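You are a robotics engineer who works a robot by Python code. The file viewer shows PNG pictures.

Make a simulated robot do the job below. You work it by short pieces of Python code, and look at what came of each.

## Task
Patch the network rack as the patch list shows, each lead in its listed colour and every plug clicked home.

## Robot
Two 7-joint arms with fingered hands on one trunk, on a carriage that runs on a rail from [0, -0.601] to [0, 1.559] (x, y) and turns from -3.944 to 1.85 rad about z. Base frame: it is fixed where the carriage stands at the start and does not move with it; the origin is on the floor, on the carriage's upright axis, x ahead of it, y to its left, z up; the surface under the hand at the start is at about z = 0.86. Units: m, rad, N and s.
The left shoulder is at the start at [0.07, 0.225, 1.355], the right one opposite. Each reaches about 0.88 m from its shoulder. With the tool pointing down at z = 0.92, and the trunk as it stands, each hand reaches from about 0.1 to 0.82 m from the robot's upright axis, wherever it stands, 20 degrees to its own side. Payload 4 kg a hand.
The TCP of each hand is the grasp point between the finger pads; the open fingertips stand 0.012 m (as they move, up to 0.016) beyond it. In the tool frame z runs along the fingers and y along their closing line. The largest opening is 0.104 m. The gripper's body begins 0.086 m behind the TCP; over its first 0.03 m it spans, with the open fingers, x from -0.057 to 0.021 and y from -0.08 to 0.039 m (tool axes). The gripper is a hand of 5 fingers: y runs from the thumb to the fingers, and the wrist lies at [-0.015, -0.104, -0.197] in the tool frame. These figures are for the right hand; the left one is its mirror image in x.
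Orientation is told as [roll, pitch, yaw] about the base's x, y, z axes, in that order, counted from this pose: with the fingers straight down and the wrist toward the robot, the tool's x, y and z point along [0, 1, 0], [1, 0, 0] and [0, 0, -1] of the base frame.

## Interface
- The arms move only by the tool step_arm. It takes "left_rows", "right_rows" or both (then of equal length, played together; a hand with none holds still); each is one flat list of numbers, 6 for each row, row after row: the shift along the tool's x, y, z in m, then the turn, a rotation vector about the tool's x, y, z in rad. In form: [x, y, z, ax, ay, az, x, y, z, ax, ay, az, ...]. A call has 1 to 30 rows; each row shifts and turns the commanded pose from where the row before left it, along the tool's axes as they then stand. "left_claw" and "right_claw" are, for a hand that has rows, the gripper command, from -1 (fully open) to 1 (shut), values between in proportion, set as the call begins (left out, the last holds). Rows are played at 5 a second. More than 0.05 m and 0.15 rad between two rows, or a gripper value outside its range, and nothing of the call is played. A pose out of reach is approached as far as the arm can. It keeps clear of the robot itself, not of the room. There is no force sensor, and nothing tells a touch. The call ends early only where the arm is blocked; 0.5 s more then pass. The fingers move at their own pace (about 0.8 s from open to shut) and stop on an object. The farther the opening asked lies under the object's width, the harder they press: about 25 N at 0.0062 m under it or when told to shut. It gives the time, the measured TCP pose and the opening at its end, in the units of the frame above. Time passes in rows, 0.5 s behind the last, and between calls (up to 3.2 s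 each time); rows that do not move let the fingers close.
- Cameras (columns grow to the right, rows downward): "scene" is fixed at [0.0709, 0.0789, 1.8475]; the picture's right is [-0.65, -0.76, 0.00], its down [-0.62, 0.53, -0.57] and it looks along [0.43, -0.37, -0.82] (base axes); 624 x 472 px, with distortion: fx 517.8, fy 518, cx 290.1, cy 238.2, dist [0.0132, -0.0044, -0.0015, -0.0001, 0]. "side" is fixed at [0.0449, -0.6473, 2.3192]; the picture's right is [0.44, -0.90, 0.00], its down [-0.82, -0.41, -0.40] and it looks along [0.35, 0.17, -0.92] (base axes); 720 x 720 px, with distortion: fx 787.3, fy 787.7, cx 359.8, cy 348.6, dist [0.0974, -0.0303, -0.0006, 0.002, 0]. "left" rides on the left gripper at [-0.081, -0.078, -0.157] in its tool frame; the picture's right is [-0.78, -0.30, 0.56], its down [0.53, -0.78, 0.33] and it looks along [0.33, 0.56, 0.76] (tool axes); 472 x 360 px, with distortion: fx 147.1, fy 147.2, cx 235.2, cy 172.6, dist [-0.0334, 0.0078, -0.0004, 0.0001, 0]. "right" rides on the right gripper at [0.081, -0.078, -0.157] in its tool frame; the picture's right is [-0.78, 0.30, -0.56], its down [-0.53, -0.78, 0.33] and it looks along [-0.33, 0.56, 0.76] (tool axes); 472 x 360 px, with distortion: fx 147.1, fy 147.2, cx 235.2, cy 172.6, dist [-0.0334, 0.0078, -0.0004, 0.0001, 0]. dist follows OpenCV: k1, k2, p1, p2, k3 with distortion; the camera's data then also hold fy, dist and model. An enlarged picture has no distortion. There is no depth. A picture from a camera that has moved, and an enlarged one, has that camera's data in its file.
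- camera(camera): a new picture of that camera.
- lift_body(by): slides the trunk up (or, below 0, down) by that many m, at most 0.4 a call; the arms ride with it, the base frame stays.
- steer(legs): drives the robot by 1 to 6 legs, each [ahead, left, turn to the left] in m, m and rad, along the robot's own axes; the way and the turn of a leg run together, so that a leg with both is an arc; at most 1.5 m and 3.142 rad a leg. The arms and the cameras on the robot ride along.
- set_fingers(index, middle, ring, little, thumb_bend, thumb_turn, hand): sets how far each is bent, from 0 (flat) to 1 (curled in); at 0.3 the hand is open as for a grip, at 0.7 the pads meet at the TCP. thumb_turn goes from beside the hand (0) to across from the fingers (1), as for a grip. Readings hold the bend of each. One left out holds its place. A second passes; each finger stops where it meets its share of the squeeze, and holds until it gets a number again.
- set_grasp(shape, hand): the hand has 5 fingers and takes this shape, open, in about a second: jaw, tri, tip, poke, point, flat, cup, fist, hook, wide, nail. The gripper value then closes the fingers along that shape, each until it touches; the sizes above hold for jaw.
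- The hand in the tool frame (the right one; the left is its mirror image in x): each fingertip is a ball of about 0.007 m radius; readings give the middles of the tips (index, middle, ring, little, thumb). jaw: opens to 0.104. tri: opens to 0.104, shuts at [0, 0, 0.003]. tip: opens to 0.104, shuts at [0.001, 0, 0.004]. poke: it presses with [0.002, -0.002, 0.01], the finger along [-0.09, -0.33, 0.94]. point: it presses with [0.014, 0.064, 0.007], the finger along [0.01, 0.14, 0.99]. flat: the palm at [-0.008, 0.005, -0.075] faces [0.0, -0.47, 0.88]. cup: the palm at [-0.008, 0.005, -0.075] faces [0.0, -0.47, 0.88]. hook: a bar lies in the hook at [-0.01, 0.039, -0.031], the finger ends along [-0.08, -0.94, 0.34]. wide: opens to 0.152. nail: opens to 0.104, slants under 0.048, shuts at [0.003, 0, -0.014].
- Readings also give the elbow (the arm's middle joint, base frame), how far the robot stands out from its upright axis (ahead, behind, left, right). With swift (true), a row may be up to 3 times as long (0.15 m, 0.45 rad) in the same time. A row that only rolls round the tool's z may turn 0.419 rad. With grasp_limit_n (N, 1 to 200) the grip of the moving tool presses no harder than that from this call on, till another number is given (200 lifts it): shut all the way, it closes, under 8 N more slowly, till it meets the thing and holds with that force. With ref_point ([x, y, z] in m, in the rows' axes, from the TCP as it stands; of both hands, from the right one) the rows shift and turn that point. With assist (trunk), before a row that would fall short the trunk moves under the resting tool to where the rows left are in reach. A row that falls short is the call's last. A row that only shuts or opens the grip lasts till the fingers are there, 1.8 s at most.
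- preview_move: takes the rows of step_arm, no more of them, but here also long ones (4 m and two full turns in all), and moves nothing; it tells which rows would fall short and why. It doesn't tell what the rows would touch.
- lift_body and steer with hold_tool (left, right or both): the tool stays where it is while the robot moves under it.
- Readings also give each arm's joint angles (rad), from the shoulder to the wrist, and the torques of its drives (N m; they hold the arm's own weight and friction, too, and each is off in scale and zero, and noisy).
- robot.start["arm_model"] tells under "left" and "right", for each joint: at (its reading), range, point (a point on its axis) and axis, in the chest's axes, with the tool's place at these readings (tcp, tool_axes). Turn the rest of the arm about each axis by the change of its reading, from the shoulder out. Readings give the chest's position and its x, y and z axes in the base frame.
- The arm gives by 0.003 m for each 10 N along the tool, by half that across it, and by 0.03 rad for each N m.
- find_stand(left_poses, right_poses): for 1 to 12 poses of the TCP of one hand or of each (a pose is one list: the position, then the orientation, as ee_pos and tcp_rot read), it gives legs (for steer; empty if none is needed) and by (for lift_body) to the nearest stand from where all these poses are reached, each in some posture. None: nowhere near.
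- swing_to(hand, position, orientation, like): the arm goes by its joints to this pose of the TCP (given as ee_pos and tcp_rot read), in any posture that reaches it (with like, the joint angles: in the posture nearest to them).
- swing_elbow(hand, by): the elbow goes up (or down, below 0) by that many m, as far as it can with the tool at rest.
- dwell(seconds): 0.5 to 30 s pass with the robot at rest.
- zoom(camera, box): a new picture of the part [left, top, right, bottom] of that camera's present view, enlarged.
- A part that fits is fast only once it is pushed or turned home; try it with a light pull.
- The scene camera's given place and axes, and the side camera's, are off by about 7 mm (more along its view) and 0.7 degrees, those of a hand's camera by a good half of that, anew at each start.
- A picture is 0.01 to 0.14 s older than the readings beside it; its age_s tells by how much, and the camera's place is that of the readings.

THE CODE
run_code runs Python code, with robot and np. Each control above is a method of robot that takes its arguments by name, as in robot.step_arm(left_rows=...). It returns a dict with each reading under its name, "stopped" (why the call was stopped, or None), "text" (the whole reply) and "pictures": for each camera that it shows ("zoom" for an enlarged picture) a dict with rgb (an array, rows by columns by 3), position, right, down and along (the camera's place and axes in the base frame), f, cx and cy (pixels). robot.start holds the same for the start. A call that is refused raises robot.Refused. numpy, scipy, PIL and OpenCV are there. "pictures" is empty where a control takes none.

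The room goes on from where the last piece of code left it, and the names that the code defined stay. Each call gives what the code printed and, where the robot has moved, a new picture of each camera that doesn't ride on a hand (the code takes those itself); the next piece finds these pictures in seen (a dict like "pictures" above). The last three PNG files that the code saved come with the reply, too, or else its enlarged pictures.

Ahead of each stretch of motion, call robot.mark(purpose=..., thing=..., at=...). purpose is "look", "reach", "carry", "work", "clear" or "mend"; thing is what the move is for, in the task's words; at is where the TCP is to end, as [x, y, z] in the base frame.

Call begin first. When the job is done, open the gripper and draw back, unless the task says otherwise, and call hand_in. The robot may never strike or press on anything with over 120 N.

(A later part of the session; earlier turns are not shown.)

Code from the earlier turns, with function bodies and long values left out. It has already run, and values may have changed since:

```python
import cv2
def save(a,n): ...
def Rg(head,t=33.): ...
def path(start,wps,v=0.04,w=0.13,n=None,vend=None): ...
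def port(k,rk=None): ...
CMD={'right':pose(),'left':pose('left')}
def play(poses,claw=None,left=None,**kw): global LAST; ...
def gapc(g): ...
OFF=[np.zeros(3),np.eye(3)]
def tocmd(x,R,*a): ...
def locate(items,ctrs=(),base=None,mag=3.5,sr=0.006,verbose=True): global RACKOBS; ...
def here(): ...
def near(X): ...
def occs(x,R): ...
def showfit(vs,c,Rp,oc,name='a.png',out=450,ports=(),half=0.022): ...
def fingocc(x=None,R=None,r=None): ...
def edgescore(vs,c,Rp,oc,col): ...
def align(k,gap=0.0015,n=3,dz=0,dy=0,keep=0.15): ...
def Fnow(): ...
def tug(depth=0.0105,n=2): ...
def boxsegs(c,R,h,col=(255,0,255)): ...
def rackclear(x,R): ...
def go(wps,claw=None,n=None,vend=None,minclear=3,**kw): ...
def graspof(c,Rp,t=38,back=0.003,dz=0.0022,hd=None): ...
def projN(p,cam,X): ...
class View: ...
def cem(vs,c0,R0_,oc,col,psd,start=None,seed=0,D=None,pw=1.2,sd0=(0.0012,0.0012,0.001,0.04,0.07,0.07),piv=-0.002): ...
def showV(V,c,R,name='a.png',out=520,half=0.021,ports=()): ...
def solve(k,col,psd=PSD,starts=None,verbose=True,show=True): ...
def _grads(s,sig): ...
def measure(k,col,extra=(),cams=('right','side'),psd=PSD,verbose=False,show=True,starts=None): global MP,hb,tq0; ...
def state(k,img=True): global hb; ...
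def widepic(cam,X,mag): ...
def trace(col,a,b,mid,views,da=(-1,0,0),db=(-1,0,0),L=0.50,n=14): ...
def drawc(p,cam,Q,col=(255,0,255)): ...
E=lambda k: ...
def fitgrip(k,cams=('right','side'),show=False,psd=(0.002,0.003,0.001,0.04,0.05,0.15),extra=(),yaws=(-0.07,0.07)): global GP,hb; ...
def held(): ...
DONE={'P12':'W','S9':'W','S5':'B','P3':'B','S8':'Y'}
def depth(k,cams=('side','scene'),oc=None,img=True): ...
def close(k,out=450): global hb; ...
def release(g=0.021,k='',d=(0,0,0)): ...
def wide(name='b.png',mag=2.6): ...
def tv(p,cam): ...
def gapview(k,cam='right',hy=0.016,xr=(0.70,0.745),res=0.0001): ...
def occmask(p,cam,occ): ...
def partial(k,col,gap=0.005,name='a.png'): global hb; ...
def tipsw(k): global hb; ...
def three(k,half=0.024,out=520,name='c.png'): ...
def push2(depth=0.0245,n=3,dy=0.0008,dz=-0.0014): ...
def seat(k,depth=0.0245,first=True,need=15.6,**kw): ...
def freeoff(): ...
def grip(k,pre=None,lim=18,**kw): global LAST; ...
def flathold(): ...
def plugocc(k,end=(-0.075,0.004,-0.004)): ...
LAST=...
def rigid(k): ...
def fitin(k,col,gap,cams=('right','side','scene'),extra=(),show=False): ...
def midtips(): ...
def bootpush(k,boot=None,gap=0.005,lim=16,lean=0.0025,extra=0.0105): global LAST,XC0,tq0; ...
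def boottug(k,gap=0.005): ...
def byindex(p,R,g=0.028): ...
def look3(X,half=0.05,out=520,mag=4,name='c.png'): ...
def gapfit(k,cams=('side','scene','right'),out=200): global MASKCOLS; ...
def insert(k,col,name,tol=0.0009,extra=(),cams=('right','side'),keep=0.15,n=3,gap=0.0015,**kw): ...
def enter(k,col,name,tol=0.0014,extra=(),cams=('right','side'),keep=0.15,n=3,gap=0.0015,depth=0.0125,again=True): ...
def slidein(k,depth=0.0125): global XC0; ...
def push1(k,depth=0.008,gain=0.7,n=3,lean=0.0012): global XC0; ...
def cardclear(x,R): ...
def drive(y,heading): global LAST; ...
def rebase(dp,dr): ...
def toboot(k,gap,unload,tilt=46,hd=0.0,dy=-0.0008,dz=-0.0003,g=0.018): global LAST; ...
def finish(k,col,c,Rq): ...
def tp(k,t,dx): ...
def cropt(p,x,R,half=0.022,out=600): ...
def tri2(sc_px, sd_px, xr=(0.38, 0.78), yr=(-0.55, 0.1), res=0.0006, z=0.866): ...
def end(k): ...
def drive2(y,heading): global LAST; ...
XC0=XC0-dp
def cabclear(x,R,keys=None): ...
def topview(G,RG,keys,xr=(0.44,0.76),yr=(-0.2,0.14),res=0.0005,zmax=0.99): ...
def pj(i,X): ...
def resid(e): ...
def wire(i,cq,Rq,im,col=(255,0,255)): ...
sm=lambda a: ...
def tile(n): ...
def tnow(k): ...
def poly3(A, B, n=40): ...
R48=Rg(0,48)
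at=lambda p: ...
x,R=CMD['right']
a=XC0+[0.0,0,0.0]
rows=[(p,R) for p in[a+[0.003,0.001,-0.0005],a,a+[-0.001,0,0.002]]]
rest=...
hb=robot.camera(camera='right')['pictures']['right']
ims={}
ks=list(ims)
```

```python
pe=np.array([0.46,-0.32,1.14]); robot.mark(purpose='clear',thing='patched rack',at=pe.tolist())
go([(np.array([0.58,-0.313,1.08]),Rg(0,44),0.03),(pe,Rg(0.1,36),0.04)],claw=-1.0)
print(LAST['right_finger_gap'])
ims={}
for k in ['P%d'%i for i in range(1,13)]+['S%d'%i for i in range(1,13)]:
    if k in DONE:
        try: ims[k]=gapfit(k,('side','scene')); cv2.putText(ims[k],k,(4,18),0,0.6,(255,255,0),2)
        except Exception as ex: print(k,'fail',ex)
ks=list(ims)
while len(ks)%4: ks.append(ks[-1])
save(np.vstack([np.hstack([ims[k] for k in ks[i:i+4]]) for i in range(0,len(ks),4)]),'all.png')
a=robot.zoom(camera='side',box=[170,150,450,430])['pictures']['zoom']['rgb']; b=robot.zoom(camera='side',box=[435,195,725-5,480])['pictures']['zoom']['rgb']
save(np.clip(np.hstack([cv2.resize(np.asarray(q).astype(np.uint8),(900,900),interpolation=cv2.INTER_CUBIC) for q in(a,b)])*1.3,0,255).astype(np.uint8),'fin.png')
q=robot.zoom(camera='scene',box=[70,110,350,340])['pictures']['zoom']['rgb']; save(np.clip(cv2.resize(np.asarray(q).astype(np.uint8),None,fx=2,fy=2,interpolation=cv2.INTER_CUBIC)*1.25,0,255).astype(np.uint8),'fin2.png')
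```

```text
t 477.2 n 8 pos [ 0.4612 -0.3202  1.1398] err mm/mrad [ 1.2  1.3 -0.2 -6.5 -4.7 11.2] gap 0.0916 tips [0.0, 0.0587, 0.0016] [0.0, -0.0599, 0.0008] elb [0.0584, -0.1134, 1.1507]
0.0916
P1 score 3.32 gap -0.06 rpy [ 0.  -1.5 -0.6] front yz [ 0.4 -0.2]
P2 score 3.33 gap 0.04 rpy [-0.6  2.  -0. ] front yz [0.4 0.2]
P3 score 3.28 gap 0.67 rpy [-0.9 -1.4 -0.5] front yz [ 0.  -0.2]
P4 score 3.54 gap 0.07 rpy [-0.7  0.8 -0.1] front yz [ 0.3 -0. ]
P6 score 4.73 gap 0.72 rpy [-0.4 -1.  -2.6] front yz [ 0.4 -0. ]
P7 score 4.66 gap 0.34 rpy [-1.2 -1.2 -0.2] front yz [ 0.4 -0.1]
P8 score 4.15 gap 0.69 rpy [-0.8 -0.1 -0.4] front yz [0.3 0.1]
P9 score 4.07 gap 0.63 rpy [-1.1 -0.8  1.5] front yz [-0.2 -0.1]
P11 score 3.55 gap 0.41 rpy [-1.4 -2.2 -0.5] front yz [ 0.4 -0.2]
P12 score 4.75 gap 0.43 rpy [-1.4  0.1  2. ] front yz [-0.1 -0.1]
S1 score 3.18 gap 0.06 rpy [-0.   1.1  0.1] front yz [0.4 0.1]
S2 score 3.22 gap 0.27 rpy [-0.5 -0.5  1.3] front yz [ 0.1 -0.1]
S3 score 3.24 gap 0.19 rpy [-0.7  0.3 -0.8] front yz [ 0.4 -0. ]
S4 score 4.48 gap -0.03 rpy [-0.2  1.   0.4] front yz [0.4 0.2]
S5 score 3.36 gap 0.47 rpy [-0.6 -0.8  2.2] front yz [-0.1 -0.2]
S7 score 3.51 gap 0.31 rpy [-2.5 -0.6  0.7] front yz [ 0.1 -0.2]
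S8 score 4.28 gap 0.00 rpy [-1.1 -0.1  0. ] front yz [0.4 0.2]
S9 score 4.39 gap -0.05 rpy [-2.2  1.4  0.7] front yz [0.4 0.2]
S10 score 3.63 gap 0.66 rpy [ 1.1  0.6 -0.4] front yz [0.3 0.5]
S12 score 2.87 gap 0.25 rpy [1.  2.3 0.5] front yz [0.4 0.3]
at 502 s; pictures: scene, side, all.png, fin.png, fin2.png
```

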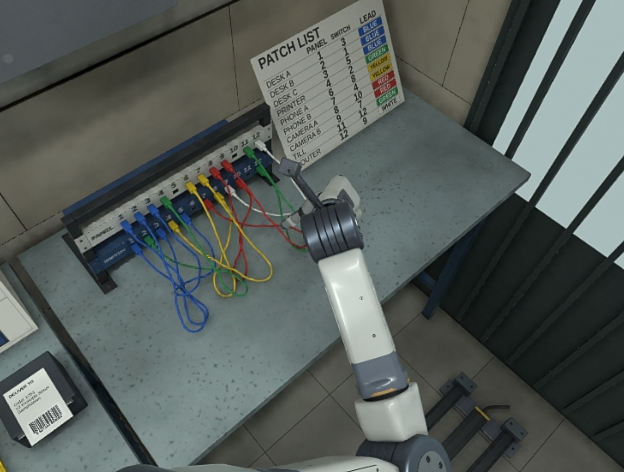

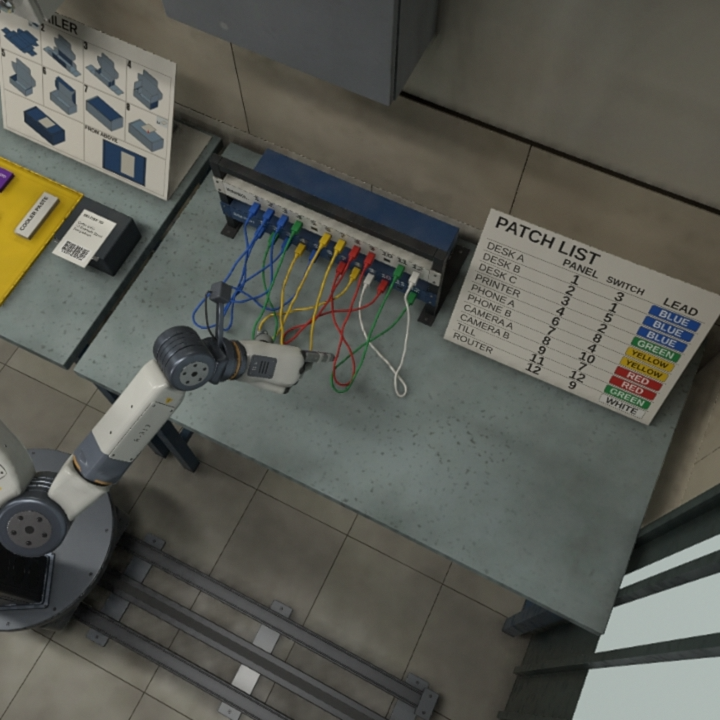

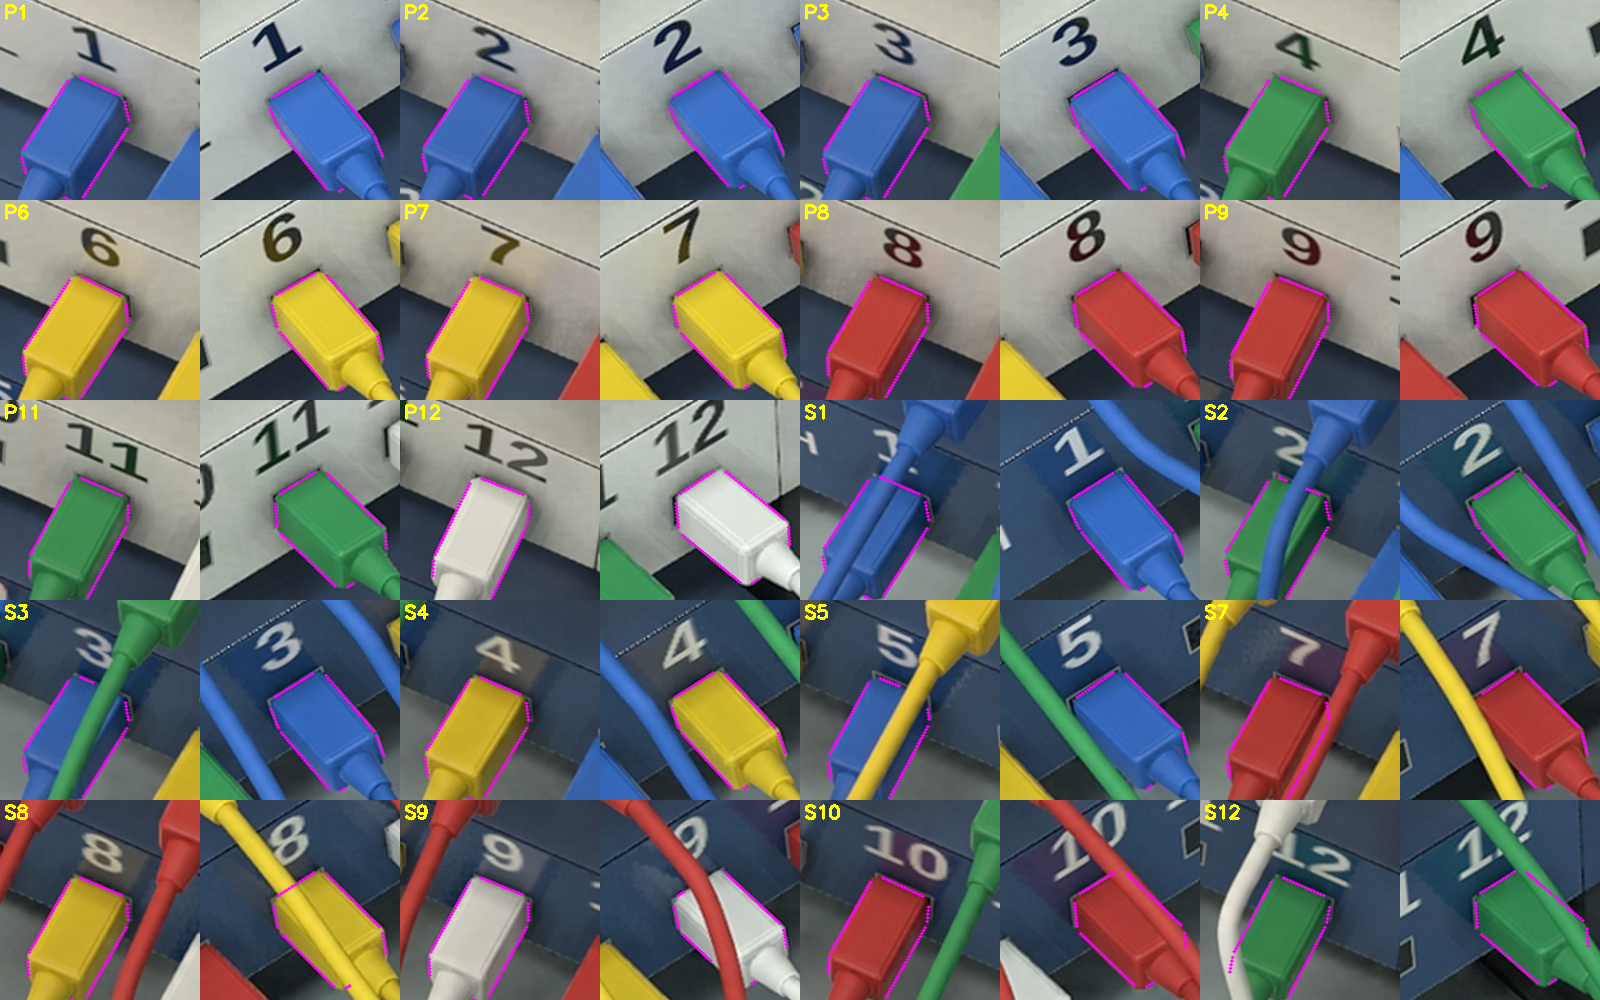

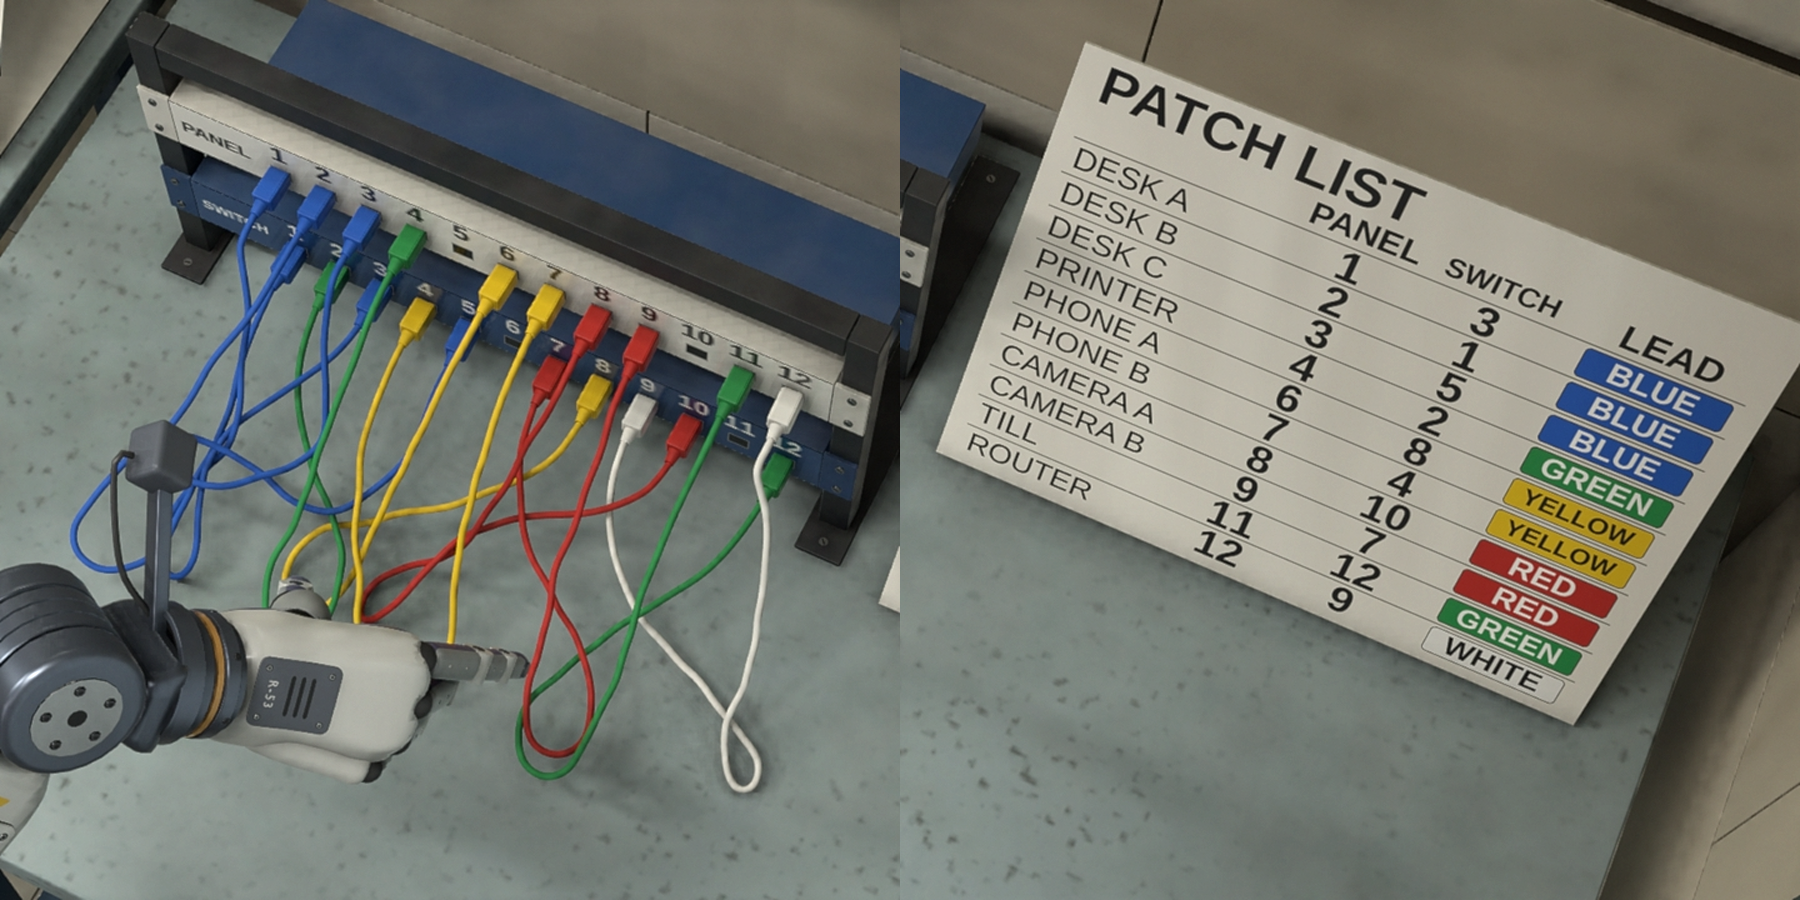

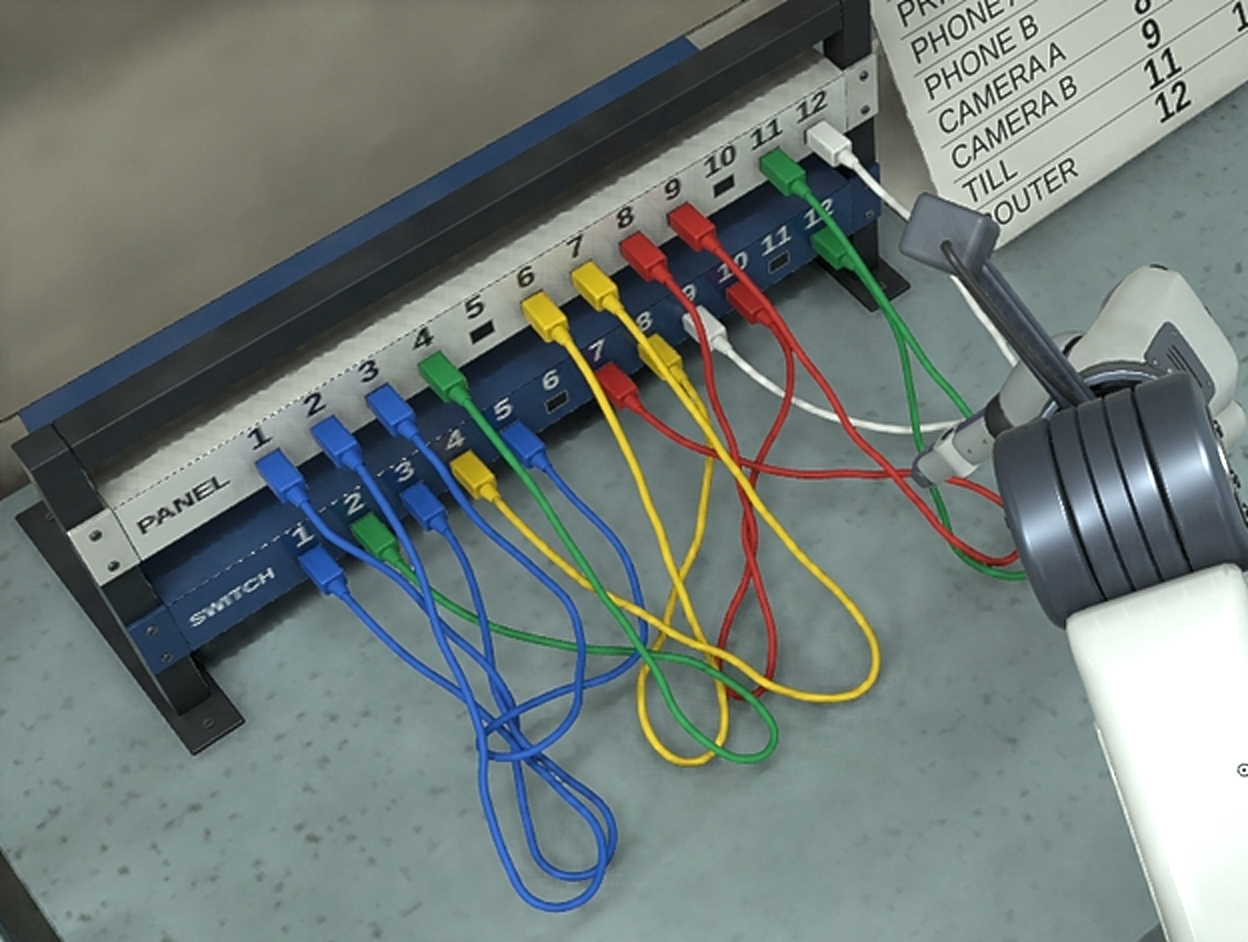

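Request:
hand_in()

```text
Handed in.
```

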